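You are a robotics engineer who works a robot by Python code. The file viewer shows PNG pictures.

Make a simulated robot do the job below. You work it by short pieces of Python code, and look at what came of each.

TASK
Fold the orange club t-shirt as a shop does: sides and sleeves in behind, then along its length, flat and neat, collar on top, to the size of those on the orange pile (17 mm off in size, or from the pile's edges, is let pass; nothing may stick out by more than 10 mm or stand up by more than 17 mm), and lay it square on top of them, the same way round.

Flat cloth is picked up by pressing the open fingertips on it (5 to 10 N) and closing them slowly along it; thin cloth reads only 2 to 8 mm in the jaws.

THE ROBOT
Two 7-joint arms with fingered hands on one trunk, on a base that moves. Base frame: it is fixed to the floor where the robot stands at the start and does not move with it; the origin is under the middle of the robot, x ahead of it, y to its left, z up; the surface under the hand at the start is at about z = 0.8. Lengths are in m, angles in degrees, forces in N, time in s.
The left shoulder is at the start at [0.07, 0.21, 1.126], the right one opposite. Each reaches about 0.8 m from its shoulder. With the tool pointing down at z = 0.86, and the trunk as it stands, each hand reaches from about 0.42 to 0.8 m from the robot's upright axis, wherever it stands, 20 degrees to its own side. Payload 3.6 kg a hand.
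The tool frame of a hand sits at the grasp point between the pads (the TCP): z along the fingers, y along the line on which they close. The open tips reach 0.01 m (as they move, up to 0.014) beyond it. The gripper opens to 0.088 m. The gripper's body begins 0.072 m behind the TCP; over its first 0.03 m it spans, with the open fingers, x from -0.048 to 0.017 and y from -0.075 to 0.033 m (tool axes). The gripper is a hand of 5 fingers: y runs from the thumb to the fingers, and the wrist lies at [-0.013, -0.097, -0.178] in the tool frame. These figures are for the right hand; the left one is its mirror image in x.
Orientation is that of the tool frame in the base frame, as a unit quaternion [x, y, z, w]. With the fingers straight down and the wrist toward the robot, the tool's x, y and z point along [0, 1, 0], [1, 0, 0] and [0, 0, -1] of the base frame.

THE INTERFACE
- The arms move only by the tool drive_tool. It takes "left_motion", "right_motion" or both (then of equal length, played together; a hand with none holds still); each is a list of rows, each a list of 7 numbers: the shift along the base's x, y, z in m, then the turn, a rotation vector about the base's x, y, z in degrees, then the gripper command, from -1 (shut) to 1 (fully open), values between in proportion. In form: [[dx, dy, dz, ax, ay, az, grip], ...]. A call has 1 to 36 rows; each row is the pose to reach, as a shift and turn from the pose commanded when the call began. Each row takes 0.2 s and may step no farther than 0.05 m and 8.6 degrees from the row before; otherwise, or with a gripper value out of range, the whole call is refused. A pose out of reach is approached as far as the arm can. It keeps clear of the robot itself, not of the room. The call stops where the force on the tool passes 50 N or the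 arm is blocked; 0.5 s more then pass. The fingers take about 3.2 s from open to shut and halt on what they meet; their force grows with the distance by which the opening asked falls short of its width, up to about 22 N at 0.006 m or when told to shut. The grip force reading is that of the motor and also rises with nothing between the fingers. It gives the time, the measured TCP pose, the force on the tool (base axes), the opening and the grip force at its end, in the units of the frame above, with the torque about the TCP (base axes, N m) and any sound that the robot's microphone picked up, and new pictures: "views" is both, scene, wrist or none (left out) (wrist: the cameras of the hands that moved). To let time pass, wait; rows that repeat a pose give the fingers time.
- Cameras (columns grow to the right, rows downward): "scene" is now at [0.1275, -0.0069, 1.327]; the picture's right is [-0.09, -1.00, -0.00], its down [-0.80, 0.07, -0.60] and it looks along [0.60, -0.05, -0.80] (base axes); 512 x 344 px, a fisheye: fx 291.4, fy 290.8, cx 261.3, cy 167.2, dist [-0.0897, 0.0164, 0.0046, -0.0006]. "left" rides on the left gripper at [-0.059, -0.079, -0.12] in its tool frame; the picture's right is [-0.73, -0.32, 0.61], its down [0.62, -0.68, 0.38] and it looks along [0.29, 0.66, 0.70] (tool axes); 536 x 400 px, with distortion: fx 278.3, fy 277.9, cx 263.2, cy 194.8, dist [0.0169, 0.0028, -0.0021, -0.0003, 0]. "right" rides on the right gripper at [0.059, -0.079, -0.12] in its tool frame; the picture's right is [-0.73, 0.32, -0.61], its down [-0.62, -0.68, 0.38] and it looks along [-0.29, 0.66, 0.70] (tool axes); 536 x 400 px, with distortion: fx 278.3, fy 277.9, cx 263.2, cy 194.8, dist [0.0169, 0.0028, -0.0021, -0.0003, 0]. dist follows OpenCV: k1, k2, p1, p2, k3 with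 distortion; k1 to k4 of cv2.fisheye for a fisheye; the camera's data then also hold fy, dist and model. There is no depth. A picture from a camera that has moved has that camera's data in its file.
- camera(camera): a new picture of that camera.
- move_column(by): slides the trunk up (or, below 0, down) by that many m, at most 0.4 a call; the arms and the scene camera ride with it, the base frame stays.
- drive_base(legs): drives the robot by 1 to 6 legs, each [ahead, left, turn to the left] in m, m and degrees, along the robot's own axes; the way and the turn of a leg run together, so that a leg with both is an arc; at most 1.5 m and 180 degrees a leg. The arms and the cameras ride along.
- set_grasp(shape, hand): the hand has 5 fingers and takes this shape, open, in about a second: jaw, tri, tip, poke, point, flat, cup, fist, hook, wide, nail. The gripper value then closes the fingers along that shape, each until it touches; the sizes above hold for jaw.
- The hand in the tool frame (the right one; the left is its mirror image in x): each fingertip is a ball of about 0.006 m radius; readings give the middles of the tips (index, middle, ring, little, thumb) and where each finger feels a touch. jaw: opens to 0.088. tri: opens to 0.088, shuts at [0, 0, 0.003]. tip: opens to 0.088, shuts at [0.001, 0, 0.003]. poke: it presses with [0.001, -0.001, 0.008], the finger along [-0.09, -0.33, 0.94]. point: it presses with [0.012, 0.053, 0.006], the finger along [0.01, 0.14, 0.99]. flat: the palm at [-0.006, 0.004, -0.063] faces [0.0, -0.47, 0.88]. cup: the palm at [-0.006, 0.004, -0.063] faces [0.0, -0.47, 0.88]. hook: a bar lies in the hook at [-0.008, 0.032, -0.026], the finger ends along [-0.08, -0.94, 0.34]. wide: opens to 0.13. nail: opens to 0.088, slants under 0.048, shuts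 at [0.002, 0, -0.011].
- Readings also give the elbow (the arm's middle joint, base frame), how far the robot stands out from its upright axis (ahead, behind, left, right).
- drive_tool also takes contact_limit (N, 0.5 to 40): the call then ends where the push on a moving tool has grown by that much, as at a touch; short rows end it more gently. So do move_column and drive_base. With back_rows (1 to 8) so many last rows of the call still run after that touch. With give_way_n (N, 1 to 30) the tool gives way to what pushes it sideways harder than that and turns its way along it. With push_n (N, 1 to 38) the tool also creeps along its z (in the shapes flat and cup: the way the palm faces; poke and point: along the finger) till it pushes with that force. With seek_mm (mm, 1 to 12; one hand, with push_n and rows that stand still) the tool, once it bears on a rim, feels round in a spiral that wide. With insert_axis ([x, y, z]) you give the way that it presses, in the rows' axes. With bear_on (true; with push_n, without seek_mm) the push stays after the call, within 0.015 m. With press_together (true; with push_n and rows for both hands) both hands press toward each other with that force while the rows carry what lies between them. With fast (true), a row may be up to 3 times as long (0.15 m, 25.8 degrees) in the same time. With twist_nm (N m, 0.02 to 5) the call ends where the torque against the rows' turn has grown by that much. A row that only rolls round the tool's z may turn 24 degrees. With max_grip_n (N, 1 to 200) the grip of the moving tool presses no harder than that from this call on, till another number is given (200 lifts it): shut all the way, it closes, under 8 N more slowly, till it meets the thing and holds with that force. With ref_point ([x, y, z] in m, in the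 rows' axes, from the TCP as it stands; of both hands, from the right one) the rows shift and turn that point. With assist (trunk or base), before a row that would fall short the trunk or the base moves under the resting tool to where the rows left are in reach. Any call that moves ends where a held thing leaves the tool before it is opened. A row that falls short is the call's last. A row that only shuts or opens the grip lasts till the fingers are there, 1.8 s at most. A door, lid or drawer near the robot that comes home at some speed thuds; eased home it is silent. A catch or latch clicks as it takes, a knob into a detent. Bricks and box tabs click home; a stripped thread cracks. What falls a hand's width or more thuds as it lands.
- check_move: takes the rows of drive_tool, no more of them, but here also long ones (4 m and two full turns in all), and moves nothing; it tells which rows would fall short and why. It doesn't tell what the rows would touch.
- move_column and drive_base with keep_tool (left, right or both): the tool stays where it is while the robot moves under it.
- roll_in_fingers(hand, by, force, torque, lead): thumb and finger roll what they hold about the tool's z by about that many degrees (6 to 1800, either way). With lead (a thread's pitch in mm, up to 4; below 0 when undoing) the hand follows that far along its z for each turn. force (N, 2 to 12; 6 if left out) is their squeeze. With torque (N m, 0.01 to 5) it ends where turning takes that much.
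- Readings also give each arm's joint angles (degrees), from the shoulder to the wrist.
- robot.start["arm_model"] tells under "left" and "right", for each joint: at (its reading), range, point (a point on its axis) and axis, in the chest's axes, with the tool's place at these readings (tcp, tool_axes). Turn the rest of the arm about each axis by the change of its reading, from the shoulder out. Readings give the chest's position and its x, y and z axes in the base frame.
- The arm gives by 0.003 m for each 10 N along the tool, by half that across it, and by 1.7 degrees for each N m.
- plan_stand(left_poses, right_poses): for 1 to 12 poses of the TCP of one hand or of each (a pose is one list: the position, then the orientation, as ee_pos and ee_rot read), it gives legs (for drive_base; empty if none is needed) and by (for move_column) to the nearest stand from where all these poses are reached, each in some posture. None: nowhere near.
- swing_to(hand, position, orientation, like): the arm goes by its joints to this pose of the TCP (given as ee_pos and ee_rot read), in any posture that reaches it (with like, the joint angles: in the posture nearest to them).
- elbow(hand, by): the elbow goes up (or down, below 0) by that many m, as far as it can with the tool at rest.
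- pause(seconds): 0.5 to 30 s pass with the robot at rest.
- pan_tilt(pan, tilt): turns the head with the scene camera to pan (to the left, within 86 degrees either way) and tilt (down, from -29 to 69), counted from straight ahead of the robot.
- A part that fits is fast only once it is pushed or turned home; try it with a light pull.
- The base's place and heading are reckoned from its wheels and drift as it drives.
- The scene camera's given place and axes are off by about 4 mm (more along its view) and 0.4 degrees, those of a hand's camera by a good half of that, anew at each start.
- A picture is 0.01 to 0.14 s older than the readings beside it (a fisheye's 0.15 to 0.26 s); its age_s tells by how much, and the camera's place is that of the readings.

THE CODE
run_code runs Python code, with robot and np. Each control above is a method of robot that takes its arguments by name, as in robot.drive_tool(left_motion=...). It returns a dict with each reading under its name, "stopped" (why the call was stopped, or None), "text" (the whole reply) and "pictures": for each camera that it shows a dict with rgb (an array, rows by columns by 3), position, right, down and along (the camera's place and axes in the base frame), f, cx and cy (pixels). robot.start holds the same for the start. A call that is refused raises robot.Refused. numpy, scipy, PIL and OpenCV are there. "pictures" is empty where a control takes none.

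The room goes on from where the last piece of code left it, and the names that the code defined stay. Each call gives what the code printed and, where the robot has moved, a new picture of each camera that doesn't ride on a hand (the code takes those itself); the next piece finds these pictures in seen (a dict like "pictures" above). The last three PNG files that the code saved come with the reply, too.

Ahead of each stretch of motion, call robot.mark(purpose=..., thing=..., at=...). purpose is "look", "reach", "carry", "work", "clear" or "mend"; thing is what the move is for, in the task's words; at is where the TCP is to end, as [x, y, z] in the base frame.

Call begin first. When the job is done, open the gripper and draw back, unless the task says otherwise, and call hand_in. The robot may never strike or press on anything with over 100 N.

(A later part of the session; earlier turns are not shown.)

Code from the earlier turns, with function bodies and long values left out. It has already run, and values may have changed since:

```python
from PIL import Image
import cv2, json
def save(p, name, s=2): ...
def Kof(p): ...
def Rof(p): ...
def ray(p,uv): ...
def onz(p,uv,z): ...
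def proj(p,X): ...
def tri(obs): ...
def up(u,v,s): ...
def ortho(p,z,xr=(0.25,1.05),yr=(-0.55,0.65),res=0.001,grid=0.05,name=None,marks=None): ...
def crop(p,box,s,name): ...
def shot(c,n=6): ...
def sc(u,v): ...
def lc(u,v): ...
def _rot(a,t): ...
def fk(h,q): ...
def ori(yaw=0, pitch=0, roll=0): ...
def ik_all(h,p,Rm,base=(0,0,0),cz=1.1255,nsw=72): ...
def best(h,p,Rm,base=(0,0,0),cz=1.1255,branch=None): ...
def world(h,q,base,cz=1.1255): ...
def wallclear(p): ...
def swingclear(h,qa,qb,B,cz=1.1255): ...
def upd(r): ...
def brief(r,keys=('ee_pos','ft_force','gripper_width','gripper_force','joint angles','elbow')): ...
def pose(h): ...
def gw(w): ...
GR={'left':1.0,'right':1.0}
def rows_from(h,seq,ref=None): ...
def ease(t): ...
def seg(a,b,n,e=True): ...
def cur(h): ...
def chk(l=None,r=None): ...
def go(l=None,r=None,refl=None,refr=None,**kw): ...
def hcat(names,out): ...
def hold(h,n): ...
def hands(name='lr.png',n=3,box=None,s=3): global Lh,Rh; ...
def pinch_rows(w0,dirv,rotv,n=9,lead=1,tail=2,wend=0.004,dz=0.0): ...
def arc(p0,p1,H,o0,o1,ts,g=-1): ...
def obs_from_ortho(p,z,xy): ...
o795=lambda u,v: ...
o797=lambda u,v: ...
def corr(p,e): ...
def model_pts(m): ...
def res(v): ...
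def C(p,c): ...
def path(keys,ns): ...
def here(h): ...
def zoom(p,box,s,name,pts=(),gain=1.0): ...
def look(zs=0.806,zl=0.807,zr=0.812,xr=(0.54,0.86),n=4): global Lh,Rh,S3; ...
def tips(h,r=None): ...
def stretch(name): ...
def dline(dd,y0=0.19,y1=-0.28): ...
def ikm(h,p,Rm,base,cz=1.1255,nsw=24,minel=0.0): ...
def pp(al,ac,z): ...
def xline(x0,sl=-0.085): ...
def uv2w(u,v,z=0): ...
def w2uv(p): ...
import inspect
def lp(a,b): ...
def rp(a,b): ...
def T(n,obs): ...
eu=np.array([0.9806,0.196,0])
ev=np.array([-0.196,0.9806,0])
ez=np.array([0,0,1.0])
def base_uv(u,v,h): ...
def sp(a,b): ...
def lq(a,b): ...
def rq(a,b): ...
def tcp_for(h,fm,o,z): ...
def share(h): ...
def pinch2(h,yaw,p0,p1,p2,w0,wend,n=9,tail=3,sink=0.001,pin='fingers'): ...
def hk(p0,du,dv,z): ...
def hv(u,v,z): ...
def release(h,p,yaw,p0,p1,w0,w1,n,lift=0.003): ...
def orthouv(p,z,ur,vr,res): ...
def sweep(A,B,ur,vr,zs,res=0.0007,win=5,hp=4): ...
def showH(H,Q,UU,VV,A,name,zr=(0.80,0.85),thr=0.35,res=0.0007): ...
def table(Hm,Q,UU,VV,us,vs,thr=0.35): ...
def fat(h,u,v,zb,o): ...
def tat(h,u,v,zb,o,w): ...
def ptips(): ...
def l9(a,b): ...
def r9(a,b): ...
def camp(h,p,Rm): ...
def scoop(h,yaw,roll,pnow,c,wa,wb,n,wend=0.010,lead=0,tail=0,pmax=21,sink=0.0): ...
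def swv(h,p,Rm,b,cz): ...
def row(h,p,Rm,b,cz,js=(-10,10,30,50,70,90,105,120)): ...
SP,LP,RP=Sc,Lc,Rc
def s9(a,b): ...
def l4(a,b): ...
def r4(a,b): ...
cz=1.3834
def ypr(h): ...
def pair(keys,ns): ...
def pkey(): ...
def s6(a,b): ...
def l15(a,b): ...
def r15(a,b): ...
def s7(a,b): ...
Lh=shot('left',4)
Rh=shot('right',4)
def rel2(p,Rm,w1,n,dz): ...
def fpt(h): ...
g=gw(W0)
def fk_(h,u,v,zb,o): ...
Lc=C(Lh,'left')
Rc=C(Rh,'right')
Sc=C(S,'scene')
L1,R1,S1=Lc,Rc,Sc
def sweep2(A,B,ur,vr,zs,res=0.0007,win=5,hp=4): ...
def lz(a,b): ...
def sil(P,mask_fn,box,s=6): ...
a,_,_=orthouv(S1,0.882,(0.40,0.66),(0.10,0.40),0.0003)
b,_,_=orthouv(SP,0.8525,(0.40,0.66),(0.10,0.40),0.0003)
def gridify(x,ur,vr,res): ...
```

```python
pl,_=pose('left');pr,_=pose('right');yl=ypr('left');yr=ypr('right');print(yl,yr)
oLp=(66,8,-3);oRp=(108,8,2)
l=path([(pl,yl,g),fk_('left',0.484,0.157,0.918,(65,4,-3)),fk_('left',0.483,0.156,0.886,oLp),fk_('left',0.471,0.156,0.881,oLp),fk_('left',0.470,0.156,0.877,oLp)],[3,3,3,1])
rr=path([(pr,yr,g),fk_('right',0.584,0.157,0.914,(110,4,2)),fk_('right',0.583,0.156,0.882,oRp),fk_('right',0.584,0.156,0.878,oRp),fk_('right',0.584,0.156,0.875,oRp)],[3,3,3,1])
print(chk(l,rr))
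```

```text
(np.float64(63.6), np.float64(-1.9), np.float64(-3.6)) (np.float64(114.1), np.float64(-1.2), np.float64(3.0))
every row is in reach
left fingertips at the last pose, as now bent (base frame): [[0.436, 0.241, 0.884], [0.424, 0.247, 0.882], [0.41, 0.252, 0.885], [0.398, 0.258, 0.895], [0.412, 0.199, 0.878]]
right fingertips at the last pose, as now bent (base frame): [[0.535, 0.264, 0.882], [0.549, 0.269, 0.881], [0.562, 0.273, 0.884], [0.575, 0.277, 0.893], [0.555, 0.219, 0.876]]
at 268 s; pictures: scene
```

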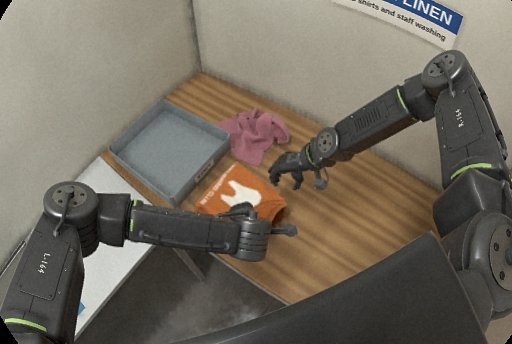

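```python
robot.mark(purpose="work",thing="orange club t-shirt",at=[float(x) for x in rr[-1][0]])
r=go(l,rr); brief(r,('ee_pos','ft_force','joint angles'))
pl,Rl=pose('left');pr,Rr=pose('right')
r=go([(pl-0.003*ez,Rl,g)]*5,[(pr-0.003*ez,Rr,g)]*5,push_n=6); brief(r,('ee_pos','ft_force'));ptips()
hands('lr2.png',3,(0,0,536,400),1.55)
```

```text
t 270.6 stopped None base [0.1701, -0.0634, 67.7] chest [0.1754, -0.0628, 1.3833]
  left ee_pos=[0.4215, 0.2217, 0.8825] ft_force=[-0.2, 0.1, 0.9] joint angles=[56.3, -9.1, -126.8, 83.0, 12.6, -81.0, 127.1]
  right ee_pos=[0.5475, 0.2429, 0.8806] ft_force=[-0.5, -0.1, 1.3] joint angles=[59.0, 57.3, -117.7, 94.2, 129.6, 10.4, -57.9]
  > left joints allow a turn about the tool's z of: [170.0, 0.0]
  > right joints allow a turn about the tool's z of: [40.0, -180.0]
t 272.1 stopped None base [0.1701, -0.0634, 67.7] chest [0.1751, -0.0631, 1.3833]
  left ee_pos=[0.4222, 0.2208, 0.8779] ft_force=[0.0, 0.6, 2.4]
  right ee_pos=[0.5467, 0.2427, 0.8765] ft_force=[0.2, -0.3, 3.1]
  > left joints allow a turn about the tool's z of: [170.0, 0.0]
  > right joints allow a turn about the tool's z of: [40.0, 0.0]
left [[0.4752, 0.1501, 0.8787], [0.4642, 0.1585, 0.877], [0.4518, 0.1662, 0.8803], [0.4412, 0.1752, 0.8894], [0.4432, 0.1134, 0.8731]]
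right [[0.5762, 0.1534, 0.8769], [0.5901, 0.156, 0.8769], [0.6033, 0.1585, 0.8794], [0.6165, 0.1598, 0.8887], [0.5864, 0.1064, 0.8717]]
at 272 s; pictures: scene, lr2.png
```

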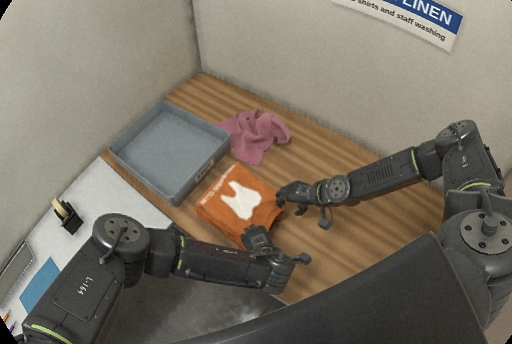

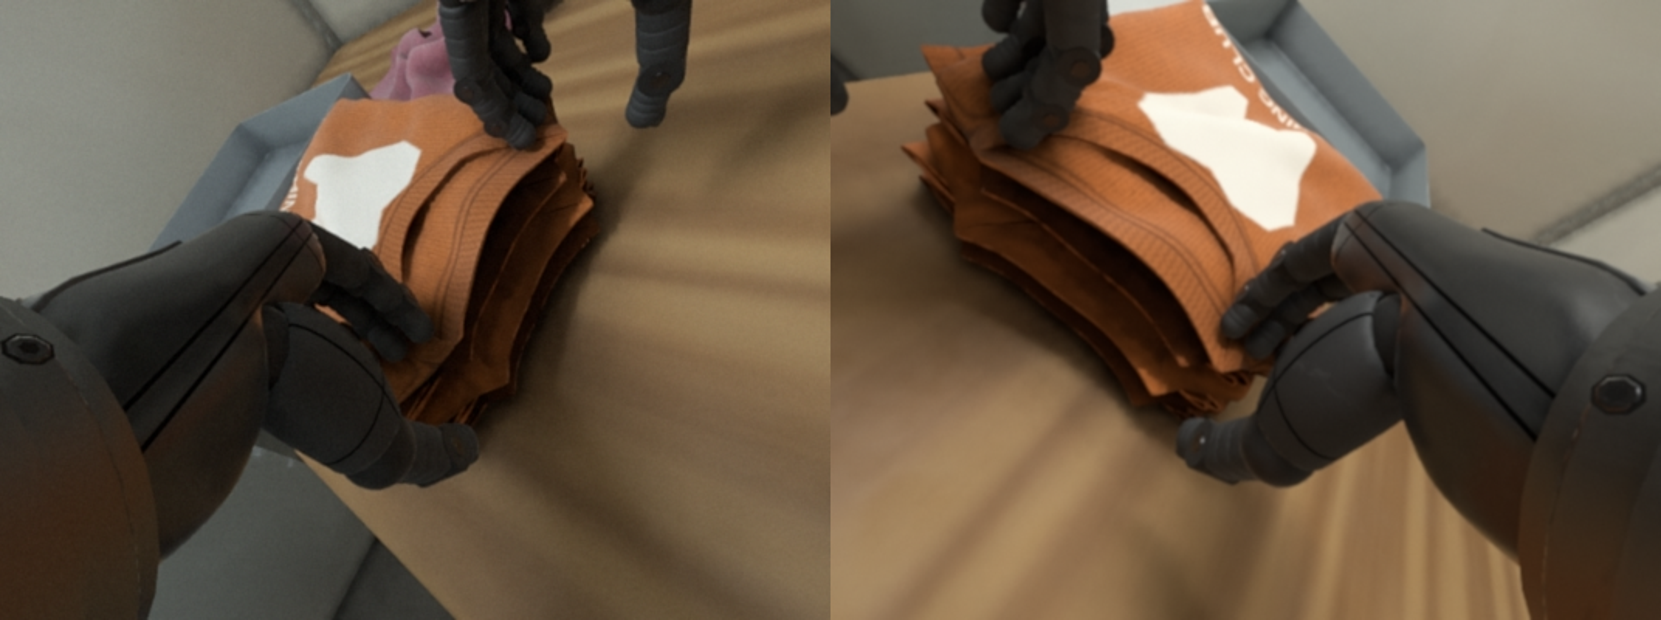

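```python
pr,_=pose('right');yr=ypr('right')
oRh=(92,2,0)
rr=path([(pr,yr,g),(pr+0.012*ez,(107,8,2),g),fk_('right',0.578,0.19,0.925,(103,8,1)),fk_('right',0.566,0.315,0.925,oRh),fk_('right',0.566,0.320,0.912,oRh)],[1,3,5,2])
print(chk(None,rr))
```

```text
right hand would fall short: row 7, 8, 9, 10, 11 (row 7: joint 3, 5 at its end (1 is at the shoulder); short by 0.012 m and 2.0 degrees; another posture of the arm reaches the last pose; with assist the robot looks for a place from which the rows are in reach)
right fingertips at the last pose, as now bent (base frame): [[0.486, 0.424, 0.917], [0.5, 0.425, 0.917], [0.514, 0.426, 0.92], [0.527, 0.427, 0.93], [0.493, 0.375, 0.917]]
at 272 s; pictures: scene
```

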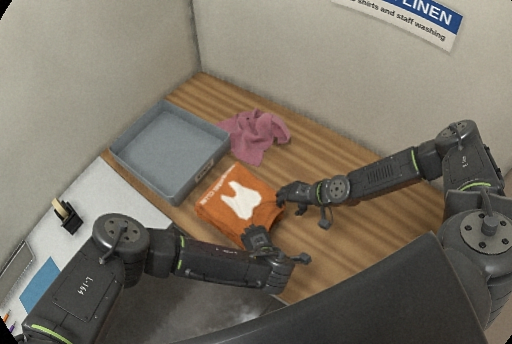

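```python
b=(0.1751,-0.0631,67.7)
for o in ((92,2,0),(75,2,0),(60,2,0),(92,15,0)):
    P=fat('right',0.566,0.32,0.88,o);m,q,e=ikm('right',P,ori(*o),b,cz,nsw=72);print(o,round(m),np.round(q),row('right',P,ori(*o),b,cz))
for mid,oRh in (((103,22,1),(92,2,0)),((100,25,1),(80,2,0)),((95,18,1),(70,2,0)),((90,10,1),(60,2,0))):
    rr=path([(pr,yr,g),(pr+0.012*ez,(107,10,2),g),fk_('right',0.578,0.19,0.930,mid),fk_('right',0.566,0.315,0.925,(oRh[0],7,0)),fk_('right',0.566,0.320,0.905,oRh),fk_('right',0.566,0.320,0.878,oRh)],[1,4,6,2,2])
    print(mid,oRh,chk(None,rr).split('\n')[0])
```

```text
(92, 2, 0) 52 [ 54.  32. -95.  75.  27. -29.  55.]  -99  -99   41   50   24  -99  -99  -99
(75, 2, 0) 39 [  59.   28. -106.   78.   18.  -42.   86.]  -99  -99   32   36   23  -99  -99  -99
(60, 2, 0) 28 [  65.   22. -115.   76.   21.  -53.  105.]  -99  -99   22   24   23  -99  -99  -99
(92, 15, 0) 57 [ 45.  35. -90.  77.  -9. -23.  81.]  -99   31   55   49   14  -99  -99  -99
(103, 22, 1) (92, 2, 0) right hand would fall short: row 11, 12, 13, 14, 15 (row 11: joint 3, 5 at its end (1 is at the shoulder); short by 0.011 m and 3.0 degrees; another posture of the arm reaches the last pose; with assist the robot looks for a place from which the rows are in reach)
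(100, 25, 1) (80, 2, 0) right hand would fall short: row 9, 10, 11, 12, 13, 14, 15 (row 9: joint 3, 5 at its end (1 is at the shoulder); short by 0.006 m and 1.0 degrees; another posture of the arm reaches the last pose; with assist the robot looks for a place from which the rows are in reach)
(95, 18, 1) (70, 2, 0) right hand would fall short: row 8, 9, 10, 11, 12, 13, 14, 15 (row 8: joint 3, 5 at its end (1 is at the shoulder); short by 0.008 m and 2.0 degrees; another posture of the arm reaches the last pose; with assist the robot looks for a place from which the rows are in reach)
(90, 10, 1) (60, 2, 0) right hand would fall short: row 7, 8, 9, 10, 11, 12, 13, 14, 15 (row 7: joint 3, 5 at its end (1 is at the shoulder); short by 0.019 m and 5.0 degrees; another posture of the arm reaches the last pose; with assist the robot looks for a place from which the rows are in reach)
at 272 s; pictures: scene
```

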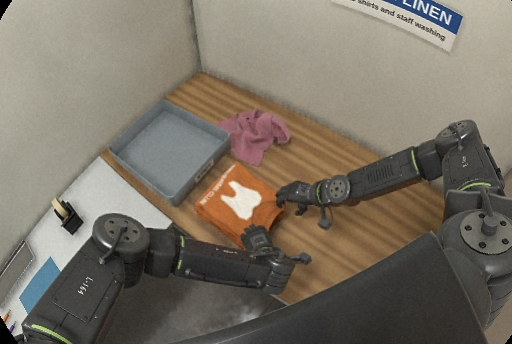

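```python
for mid,m2,oRh in (((110,32,2),(105,24,1),(95,4,0)),((115,25,2),(112,15,1),(100,3,0)),((120,15,2),(118,10,1),(105,2,0)),((110,20,2),(110,15,1),(110,3,0)),((110,25,10),(108,15,8),(100,3,0)),((110,25,-10),(108,15,-8),(100,3,0))):
    rr=path([(pr,yr,g),(pr+0.012*ez,(108,10,2),g),fk_('right',0.580,0.20,0.945,mid),fk_('right',0.570,0.30,0.935,m2),fk_('right',0.566,0.320,0.908,oRh),fk_('right',0.566,0.320,0.878,oRh)],[1,5,5,4,2])
    print(mid,oRh,chk(None,rr).split('\n')[0][:150])
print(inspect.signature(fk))
```

```text
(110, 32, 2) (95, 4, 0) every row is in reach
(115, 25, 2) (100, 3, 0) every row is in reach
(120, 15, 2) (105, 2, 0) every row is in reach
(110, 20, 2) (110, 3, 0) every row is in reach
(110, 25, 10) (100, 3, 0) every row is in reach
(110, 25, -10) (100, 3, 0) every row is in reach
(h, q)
at 272 s; pictures: scene
```

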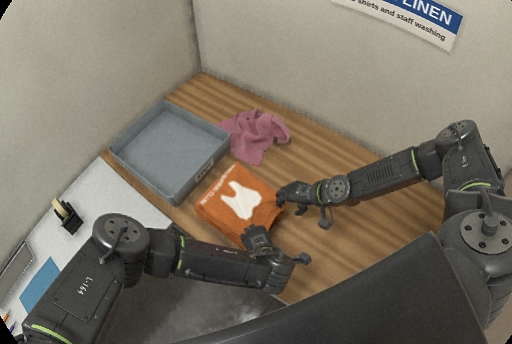

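```python
oRh=(108,3,0)
rr=path([(pr,yr,g),(pr+0.012*ez,(108,10,2),g),fk_('right',0.580,0.20,0.940,(110,20,2)),fk_('right',0.568,0.305,0.930,(110,14,1)),fk_('right',0.562,0.322,0.908,oRh),fk_('right',0.562,0.324,0.882,oRh)],[1,4,4,3,3])
t=chk(None,rr);print(t)
if t.startswith('every'):
    robot.mark(purpose="work",thing="orange club t-shirt",at=[float(x) for x in rr[-1][0]])
    r=go(None,rr); brief(r,('ee_pos','ft_force','joint angles'))
    pr,Rr=pose('right')
    r=go(None,[(pr-0.004*ez,Rr,g)]*5,push_n=8); brief(r,('ee_pos','ft_force'));ptips()
    hands('lr2.png',3,(0,0,536,400),1.55)
    S=shot('scene',5);Sc=C(S,'scene');zoom(Sc,(170,130,310,270),7,'z.png')
```

```text
every row is in reach
right fingertips at the last pose, as now bent (base frame): [[0.482, 0.425, 0.887], [0.495, 0.43, 0.887], [0.508, 0.435, 0.89], [0.52, 0.439, 0.901], [0.502, 0.38, 0.886]]
t 275.7 stopped None base [0.1701, -0.0634, 67.7] chest [0.1749, -0.0619, 1.3833]
  left ee_pos=[0.422, 0.2213, 0.8778] ft_force=[0.2, 0.3, 2.3] joint angles=[55.5, -9.5, -127.0, 81.7, 12.2, -80.6, 127.1]
  right ee_pos=[0.4941, 0.4041, 0.8898] ft_force=[0.9, -0.7, 0.8] joint angles=[77.7, 22.7, -139.7, 71.3, 151.7, 8.0, -46.4]
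  > right joints allow a turn about the tool's z of: [10.0, -60.0]
t 277.2 stopped None base [0.1701, -0.0634, 67.7] chest [0.1745, -0.0626, 1.3833]
  left ee_pos=[0.422, 0.2209, 0.878] ft_force=[0.3, 0.3, 2.3]
  right ee_pos=[0.4939, 0.4047, 0.8829] ft_force=[-0.1, -1.0, 5.3]
  > right joints allow a turn about the tool's z of: [10.0, -50.0]
left [[0.4751, 0.1502, 0.8788], [0.464, 0.1586, 0.8771], [0.4517, 0.1663, 0.8804], [0.441, 0.1754, 0.8895], [0.4431, 0.1136, 0.8732]]
right [[0.5563, 0.3225, 0.8813], [0.5701, 0.3252, 0.8816], [0.5836, 0.3265, 0.8844], [0.5959, 0.3299, 0.8941], [0.566, 0.2754, 0.8789]]
at 277 s; pictures: scene, lr2.png, z.png
```

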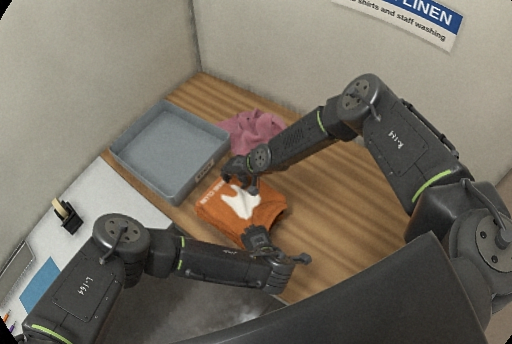

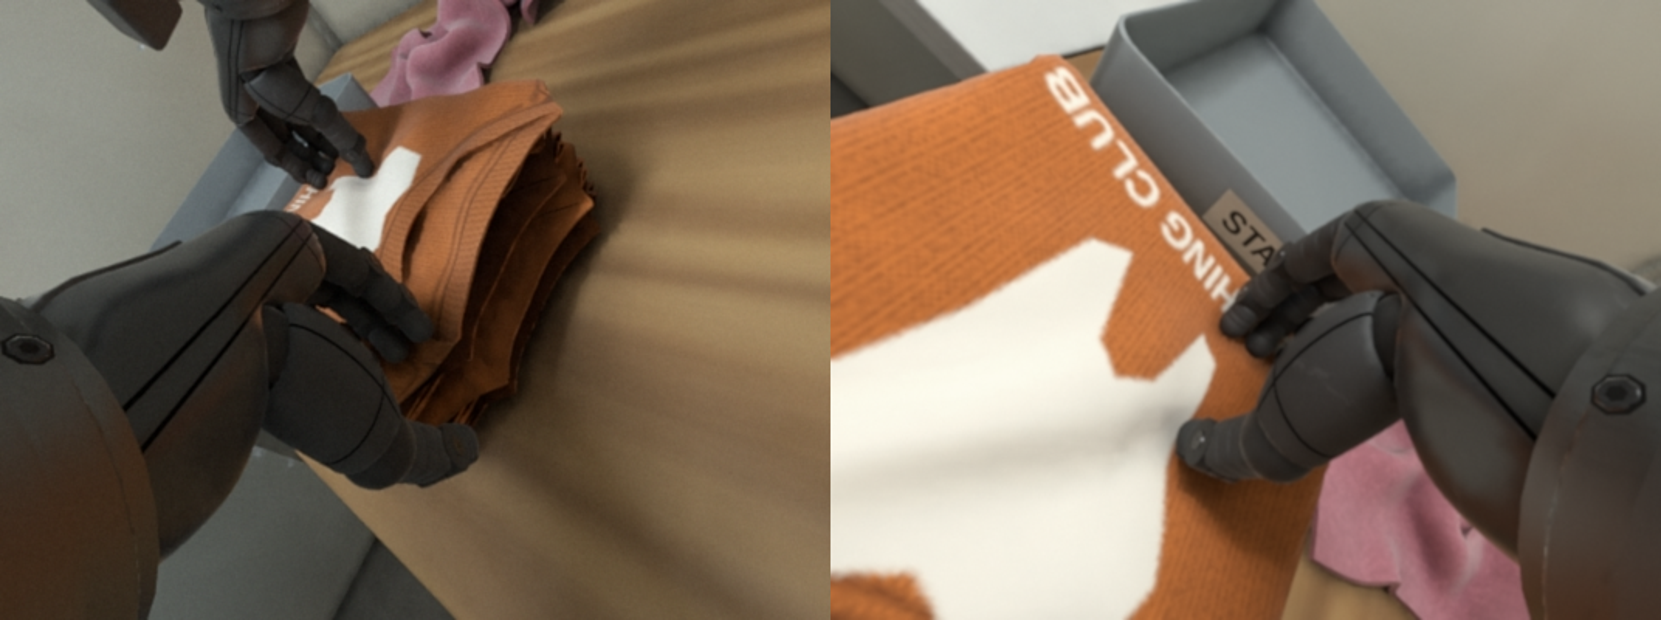

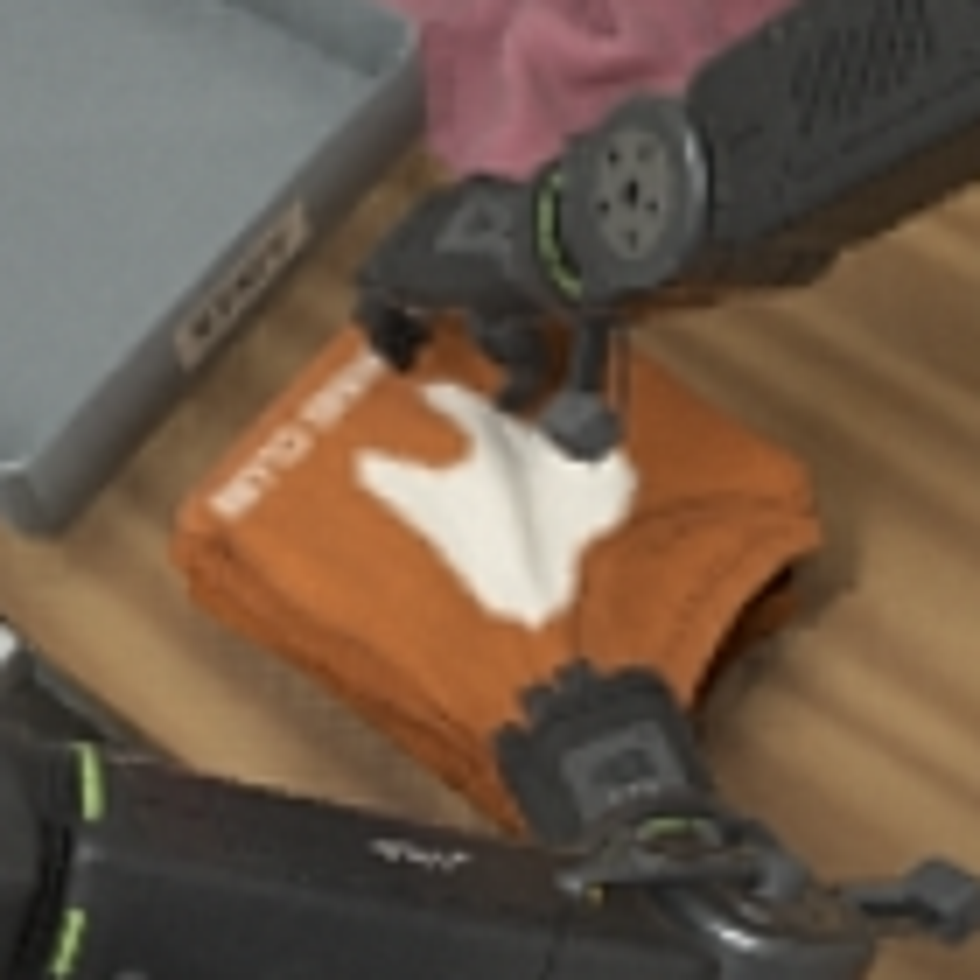

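```python
pr,_=pose('right');yr=ypr('right');print(yr)
P1=pr-0.0085*eu+0.006*ev+0.0006*ez
rr=path([(pr,yr,g),(P1,(yr[0]+3,yr[1],yr[2]),g)],[4])
rr+=path([(P1,(yr[0]+3,yr[1],yr[2]),g),(P1+0.015*ez,(yr[0]+3,5,0),g),(P1+0.055*ez+0.01*eu-0.03*ev,(yr[0]+6,14,0),g)],[2,3])
t=chk(None,rr);print(t)
if t.startswith('every'):
    r=go(None,rr); brief(r,('ee_pos','ft_force','joint angles'))
    hands('lr2.png',6,(0,0,536,400),1.55);Lc=C(Lh,'left');Rc=C(Rh,'right')
    S=shot('scene',6);Sc=C(S,'scene');zoom(Sc,(170,130,310,270),7,'z.png')
```

```text
(np.float64(108.0), np.float64(3.1), np.float64(0.2))
every row is in reach
right fingertips at the last pose, as now bent (base frame): [[0.486, 0.401, 0.94], [0.499, 0.407, 0.94], [0.512, 0.412, 0.943], [0.524, 0.417, 0.953], [0.51, 0.36, 0.928]]
t 279.6 stopped None base [0.1701, -0.0634, 67.7] chest [0.1752, -0.0625, 1.3833]
  left ee_pos=[0.422, 0.2212, 0.878] ft_force=[0.1, -0.1, 2.5] joint angles=[55.6, -9.4, -127.0, 81.8, 12.2, -80.5, 127.1]
  right ee_pos=[0.5001, 0.3814, 0.9369] ft_force=[-1.0, 0.2, 0.0] joint angles=[72.2, 40.5, -121.7, 84.8, 132.1, 7.6, -51.2]
  > right joints allow a turn about the tool's z of: [30.0, -150.0]
at 280 s; pictures: scene, lr2.png, z.png
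```

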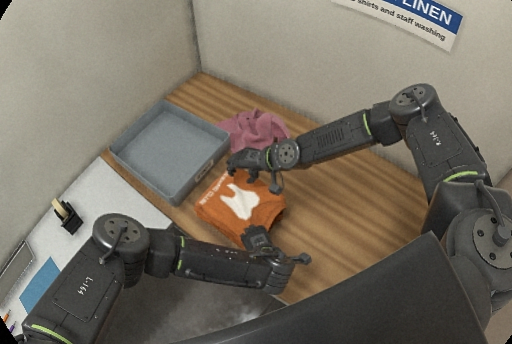

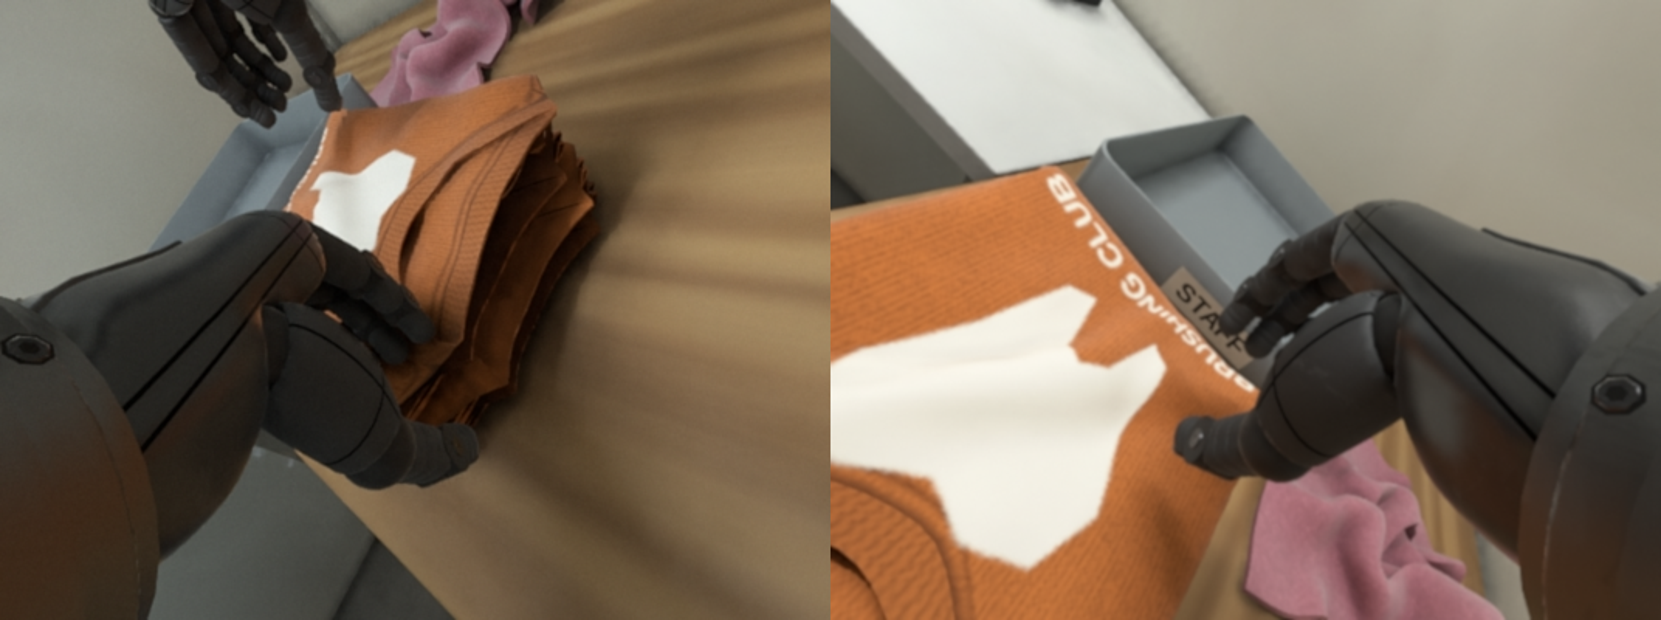

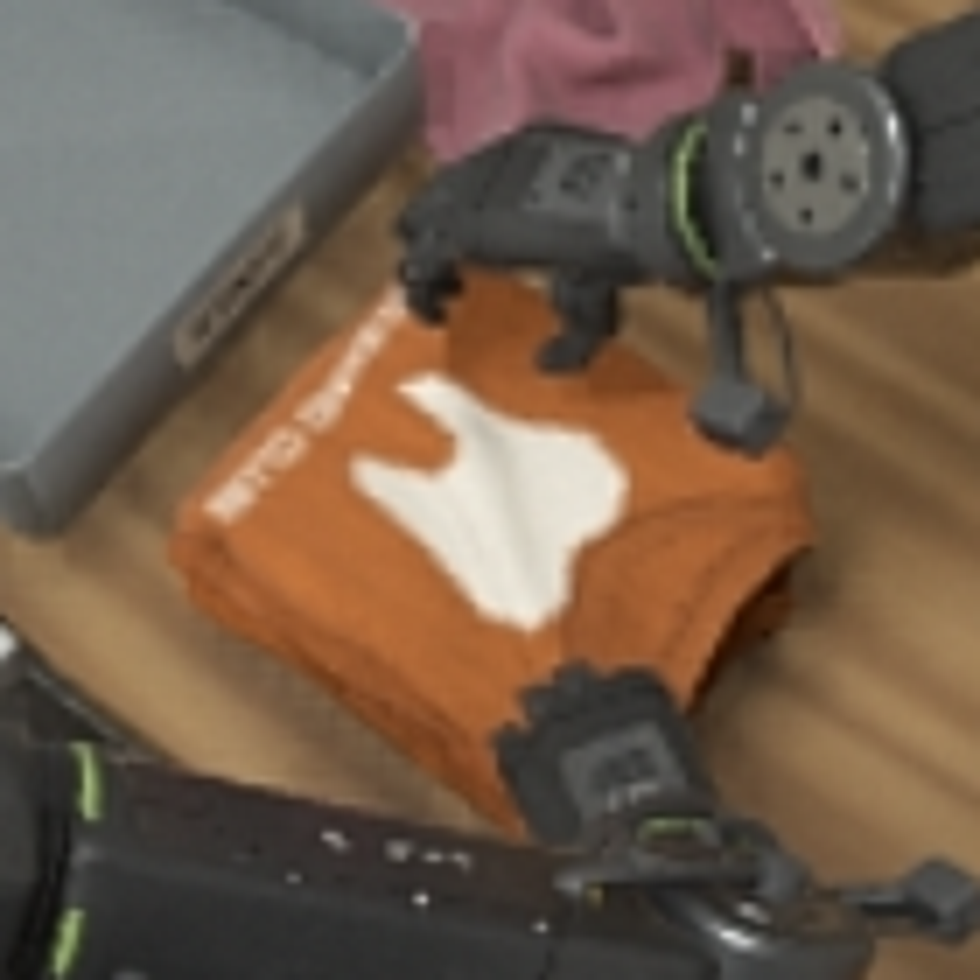

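```python
T('logo far root',[(Sc,s7(398,388)),(Rc,r15(1158,343)),(Lc,l15(312,188))])
T('logo far root2',[(Sc,s7(435,370)),(Rc,r15(1167,368)),(Lc,l15(326,171))])
T('logo near root',[(Sc,s7(350,470)),(Rc,r15(1070,285))])
T('logo near root2',[(Sc,s7(366,451)),(Rc,r15(1097,299))])
T('notch',[(Sc,s7(440,468)),(Rc,r15(1070,344))])
T('B',[(Sc,s7(222,508)),(Rc,r15(1060,188))])
T('logo top far',[(Lc,l15(395,149)),(Rc,r15(1098,517))])
T('logo top far2',[(Lc,l15(415,157)),(Rc,r15(1028,570))])
T('far tip',[(Lc,l15(557,108)),(Sc,s7(815,540))])
T('far shoulder',[(Lc,l15(536,75)),(Sc,s7(800,455))])
Hm,Q,UU,VV=sweep2(Lc,Rc,(0.41,0.65),(0.11,0.39),np.arange(0.85,0.925,0.001))
table(Hm,Q,UU,VV,np.arange(0.62,0.43,-0.015),np.arange(0.355,0.13,-0.015),thr=0.4)
crop(Lh,(170,20,420,300),4,'l.png')
```

```text
logo far root [0.471  0.413  0.8896] uv [0.5428 0.3127] [0.0008, 0.0033, 0.0027]
logo far root2 [0.4851 0.4071 0.8915] uv [0.5555 0.3041] [0.0023, 0.0045, 0.0031]
logo near root [0.4294 0.3903 0.896 ] uv [0.4976 0.2986] [0.0033, 0.0033]
logo near root2 [0.4399 0.3933 0.8985] uv [0.5085 0.2994] [0.0013, 0.0013]
notch [0.4545 0.3649 0.9035] uv [0.5172 0.2687] [0.0014, 0.0014]
B [0.3819 0.4124 0.9005] uv [0.4553 0.3295] [0.0005, 0.0005]
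logo top far [0.5111 0.3443 0.8873] uv [0.5687 0.2374] [0.0013, 0.0013]
logo top far2 [0.5079 0.3191 0.8867] uv [0.5606 0.2134] [0.001, 0.001]
far tip [0.5446 0.251  0.8822] uv [0.5832 0.1394] [0.0007, 0.0007]
far shoulder [0.569  0.2825 0.8798] uv [0.6133 0.1655] [0.001, 0.001]
         355   340   325   310   295   280   265   250   235   220   205   190   175   160   145
0.620      .     .     .     .   864     .     .     .     .     .     .     .     .     .     .
0.605    858     .     .     .   874   887   887   886     .     .     .     .     .     .     .
0.590      .   889     .   851     .     .   882   885     .   882     .     .     .     .     .
0.575      .   870   860   864   866   885   902   888   889   864     .     .     .     .     .
0.560      .   856     .   897   893   890   886   887   889   892   903     .     .     .     .
0.545      .   871   872   853   893   890   886   886     .   884   856   900     .     .     .
0.530      .     .     .   852   862   898   893   887   860   885   884   901     .     .     .
0.515      .     .     .     .     .     .   891   897   904   883   879   908     .     .     .
0.500      .     .     .     .     .     .     .     .     .   925   919     .     .     .     .
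0.485      .     .     .     .     .     .     .     .     .     .     .     .     .     .     .
0.470      .     .     .     .     .     .     .   850   900     .     .     .     .     .     .
0.455      .     .     .     .     .     .     .     .   909     .     .     .     .     .     .
0.440      .     .     .     .     .     .     .     .     .     .     .     .     .     .     .
at 280 s; pictures: l.png
```

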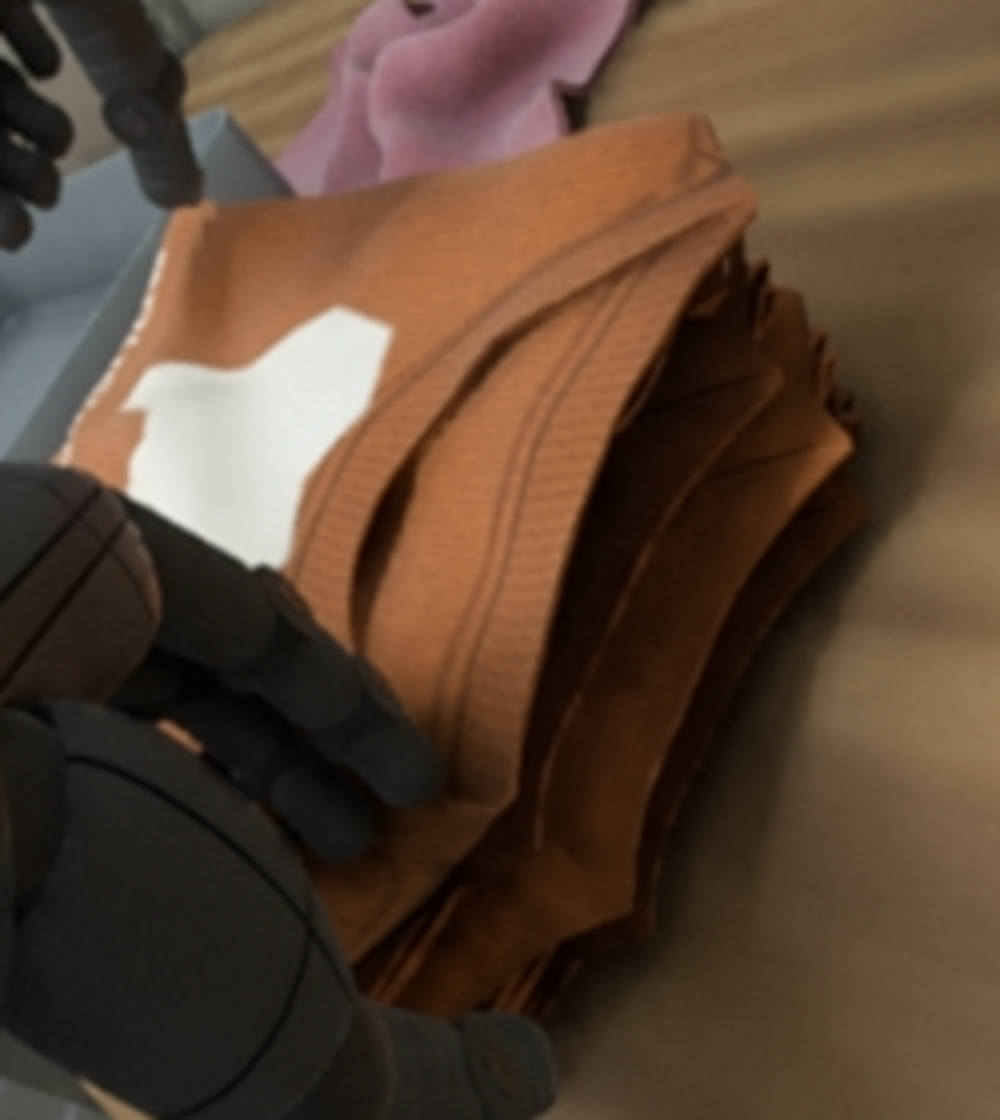

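```python
pl,_=pose('left');yl=ypr('left');print(yl)
PLk=uv2w(0.365,0.205,0.975)
l=path([(pl,yl,g),(pl+0.02*ez,(65,7,-3),g),(uv2w(0.42,0.155,0.945),(55,4,-2),0.2),(PLk,(35,0,0),0.6)],[2,3,5])
t=chk(l,None);print(t)
if t.startswith('every'):
    robot.mark(purpose="clear",thing="orange club t-shirt",at=[float(x) for x in PLk])
    r=go(l,None); brief(r,('ee_pos','joint angles','elbow'))
    robot.mark(purpose="reach",thing="orange club t-shirt",at=[float(x) for x in uv2w(0.485,0.28,0.87)])
    r=upd(robot.set_grasp(shape='flat',hand='right'));GR['right']=1.0;brief(r,('ee_pos','fingertips','gripper_width'))
    hands('lr2.png',6,(0,0,536,400),1.55);Lc=C(Lh,'left');Rc=C(Rh,'right')
    S=shot('scene',6);Sc=C(S,'scene');zoom(Sc,(170,130,310,270),7,'z.png')
```

```text
(np.float64(66.1), np.float64(8.0), np.float64(-2.8))
every row is in reach
left fingertips at the last pose, as now bent (base frame): [[0.34, 0.283, 0.971], [0.332, 0.295, 0.971], [0.324, 0.306, 0.975], [0.319, 0.317, 0.985], [0.297, 0.259, 0.973]]
t 282.4 stopped None base [0.1701, -0.0634, 67.7] chest [0.1746, -0.0614, 1.383]
  left ee_pos=[0.3179, 0.273, 0.9751] joint angles=[78.9, 20.5, -127.9, 119.2, 14.1, -60.4, 100.2] elbow=[0.032, 0.377, 1.309]
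  right ee_pos=[0.4999, 0.3812, 0.9368] joint angles=[72.0, 40.8, -121.4, 85.0, 131.9, 7.4, -51.2] elbow=[0.649, 0.067, 1.292]
  > left joints allow a turn about the tool's z of: [350.0, -80.0]
t 283.3 stopped None base [0.1701, -0.0634, 67.7] chest [0.1744, -0.0613, 1.383]
  left ee_pos=[0.3175, 0.2731, 0.9746] fingertips=[[-0.0051, 0.0403, 0.0039], [0.01, 0.0408, 0.0033], [0.0233, 0.0411, -0.0003], [0.0363, 0.042, -0.013], [-0.0001, -0.0417, 0.0028]] gripper_width=0.0716
  right ee_pos=[0.4997, 0.3814, 0.937] fingertips=[[0.0092, 0.0768, -0.016], [-0.0081, 0.0831, -0.0098], [-0.0273, 0.0788, -0.0167], [-0.0451, 0.0588, -0.0261], [0.0396, 0.044, -0.0381]] gripper_width=0.0806
at 283 s; pictures: scene, lr2.png, z.png
```

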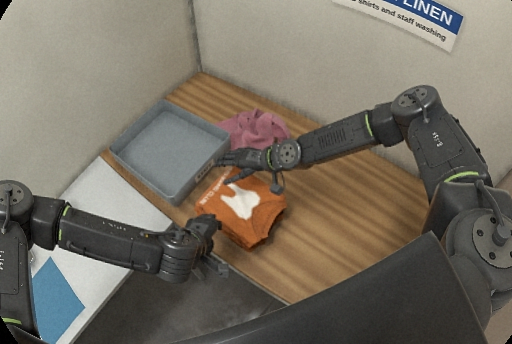

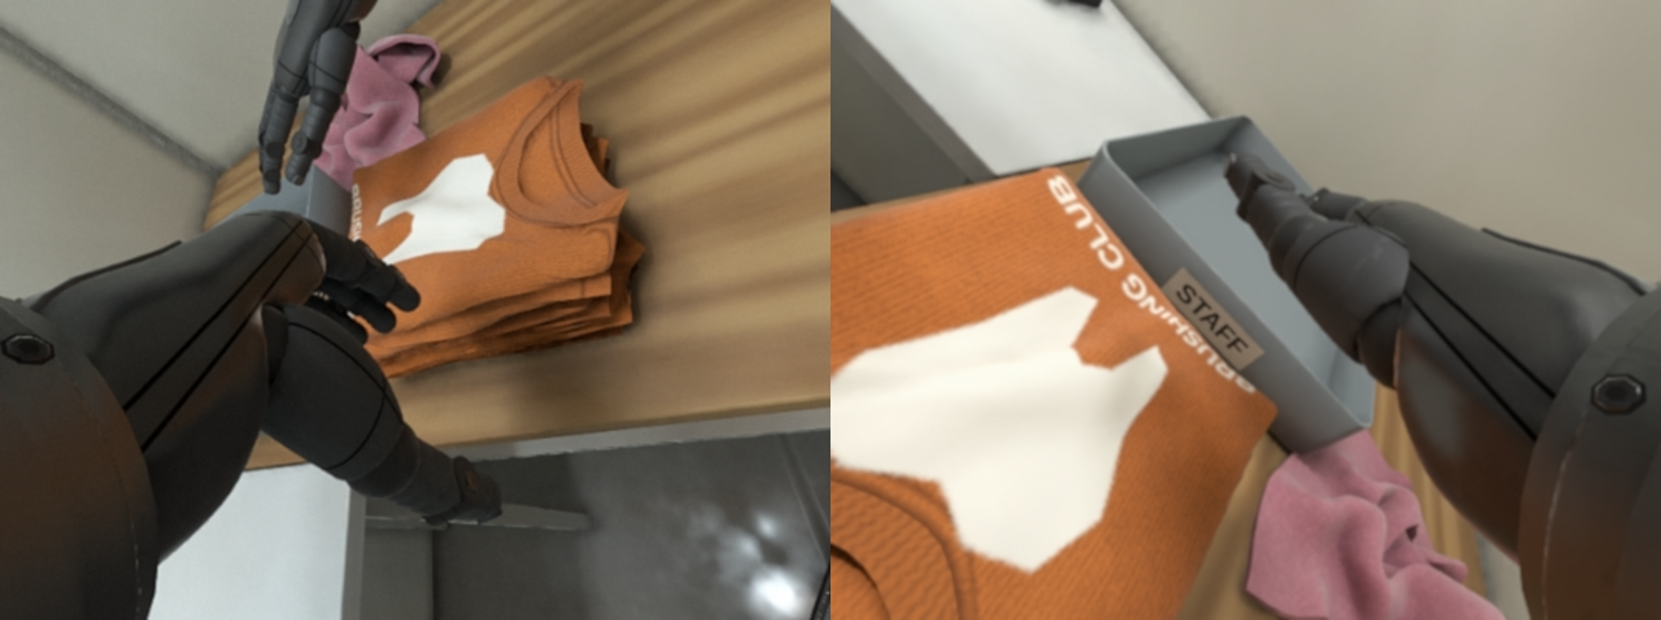

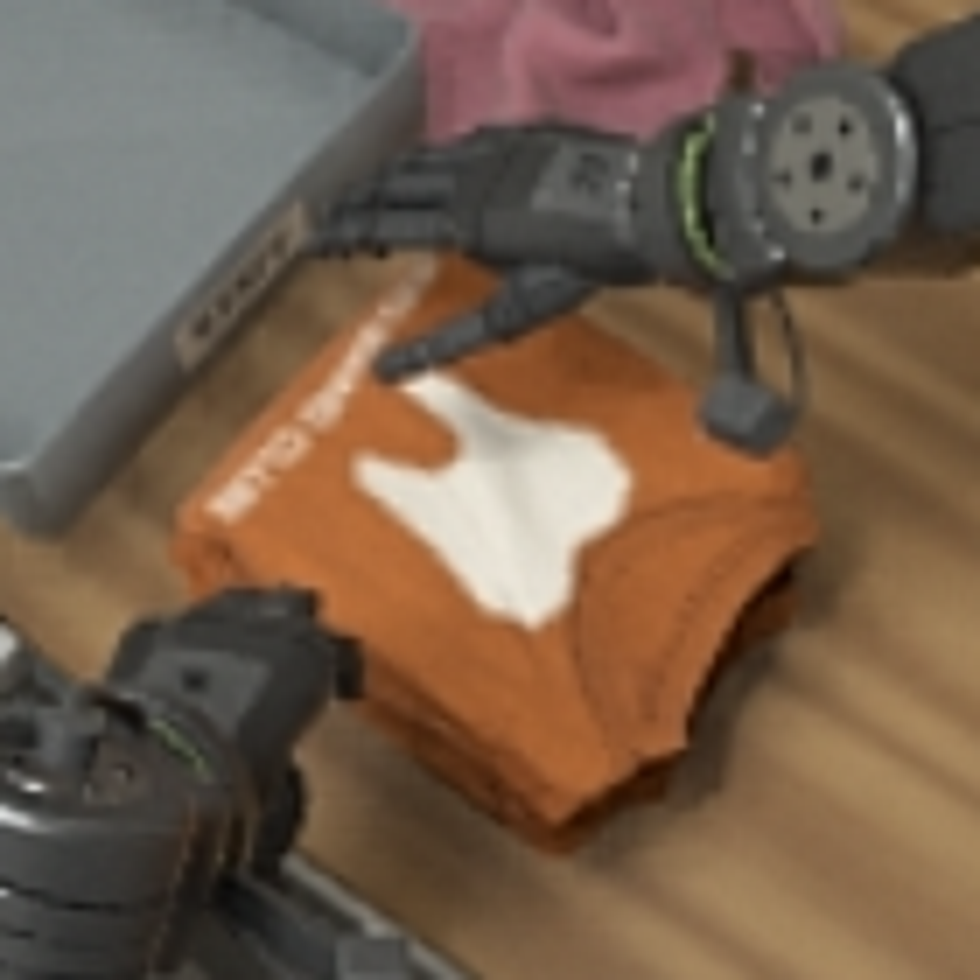

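```python
T('far fold corner',[(Lc,l15(357,171)),(Rc,r15(1276,410))])
T('near tip',[(Lc,l15(628,191)),(Sc,s7(688,745))])
T('far tip',[(Lc,l15(583,82)),(Sc,s7(815,540))])
T('near shoulder',[(Lc,l15(611,270)),(Sc,s7(570,800))])
T('hem near corner',[(Lc,l15(610,294)),(Sc,s7(558,824))])
T('notch',[(Lc,l15(412,213)),(Rc,r15(1082,363))])
T('logo near top',[(Lc,l15(503,232)),(Sc,s7(535,630))])
T('front collar',[(Lc,l15(517,175)),(Sc,s7(620,580))])
def flat_at(u,v,zb,o):
    Rm=ori(*o);off=Rm@np.array([-0.008,0.080,-0.013]);return (uv2w(u,v,zb+0.006)-off,o,1.0)
pr,_=pose('right');yr=ypr('right');print(yr)
oF=(104,28,0)
rr=path([(pr,yr,1.0),flat_at(0.505,0.345,0.925,(108,26,0)),flat_at(0.478,0.340,0.908,oF),flat_at(0.478,0.340,0.879,oF)],[4,3,3])
print(chk(None,rr))
P=rr[-1];print('cam',np.round(w2uv(camp('right',P[0],P[1])),3),camp('right',P[0],P[1])[2],'left cam',np.round(w2uv(camp('left',*pose('left'))),3),camp('left',*pose('left'))[2])
```

```text
far fold corner [0.531  0.4445 0.9007] uv [0.6078 0.3318] [0.0017, 0.0017]
near tip [0.4497 0.2264 0.8788] uv [0.4854 0.1339] [0.001, 0.001]
far tip [0.5451 0.2518 0.8809] uv [0.5839 0.1401] [0.0002, 0.0002]
near shoulder [0.4026 0.2383 0.879 ] uv [0.4415 0.1548] [0.0014, 0.0014]
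hem near corner [0.3971 0.2417 0.8601] uv [0.4368 0.1592] [0.0006, 0.0006]
notch [0.4615 0.3647 0.9017] uv [0.524  0.2672] [0.0004, 0.0004]
logo near top [0.4397 0.2991 0.8834] uv [0.4898 0.2071] [0.0009, 0.0009]
front collar [0.4753 0.2889 0.8912] uv [0.5227 0.1901] [0.0004, 0.0004]
(np.float64(114.0), np.float64(14.1), np.float64(-0.3))
every row is in reach
right fingertips at the last pose, as now bent (base frame): [[0.387, 0.419, 0.886], [0.403, 0.431, 0.885], [0.422, 0.429, 0.888], [0.444, 0.412, 0.887], [0.367, 0.373, 0.89]]
cam [0.42  0.146] 0.9048294139529486 left cam [0.316 0.12 ] 1.09485755362451
at 283 s; pictures: scene
```

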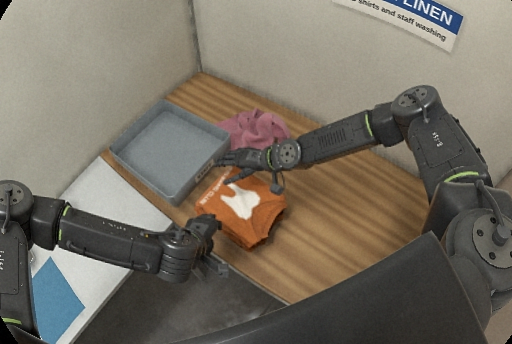

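```python
robot.mark(purpose="work",thing="orange club t-shirt",at=[float(x) for x in rr[-1][0]])
r=go(None,rr); brief(r,('ee_pos','ft_force','joint angles'))
pr,Rr=pose('right')
r=go(None,[(pr-0.005*ez,Rr,1.0)]*5,push_n=10); brief(r,('ee_pos','ft_force'));ptips()
Lh=shot('left',3);Image.fromarray(Lh['rgb']).resize((1072,800),Image.BICUBIC).save('l.png')
S=shot('scene',3);Sc=C(S,'scene');zoom(Sc,(170,130,310,270),7,'z.png')
```

```text
t 286.6 stopped None base [0.1701, -0.0634, 67.7] chest [0.1739, -0.0616, 1.3836]
  left ee_pos=[0.3172, 0.2732, 0.9746] ft_force=[-0.1, 0.4, 0.1] joint angles=[78.7, 20.5, -127.9, 119.0, 14.0, -60.3, 100.3]
  right ee_pos=[0.4104, 0.3625, 0.8362] ft_force=[-0.7, -0.5, 0.9] joint angles=[42.8, 28.7, -107.1, 70.8, 110.2, 31.4, -40.9]
  > right joints allow a turn about the tool's z of: [70.0, -190.0]
t 288.3 stopped None base [0.1701, -0.0634, 67.7] chest [0.1735, -0.0621, 1.3836]
  left ee_pos=[0.317, 0.273, 0.9746] ft_force=[0.1, 0.3, 0.0]
  right ee_pos=[0.411, 0.3623, 0.8251] ft_force=[-1.6, -1.1, 4.3]
  > right joints allow a turn about the tool's z of: [80.0, -190.0]
left [[0.4033, 0.2173, 0.9707], [0.3976, 0.2312, 0.9713], [0.3924, 0.2435, 0.9748], [0.388, 0.2558, 0.9874], [0.3263, 0.1886, 0.9718]]
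right [[0.461, 0.3356, 0.8817], [0.4796, 0.3468, 0.8823], [0.4998, 0.3401, 0.8811], [0.5177, 0.3196, 0.8839], [0.438, 0.2961, 0.8827]]
at 289 s; pictures: scene, l.png, z.png
```

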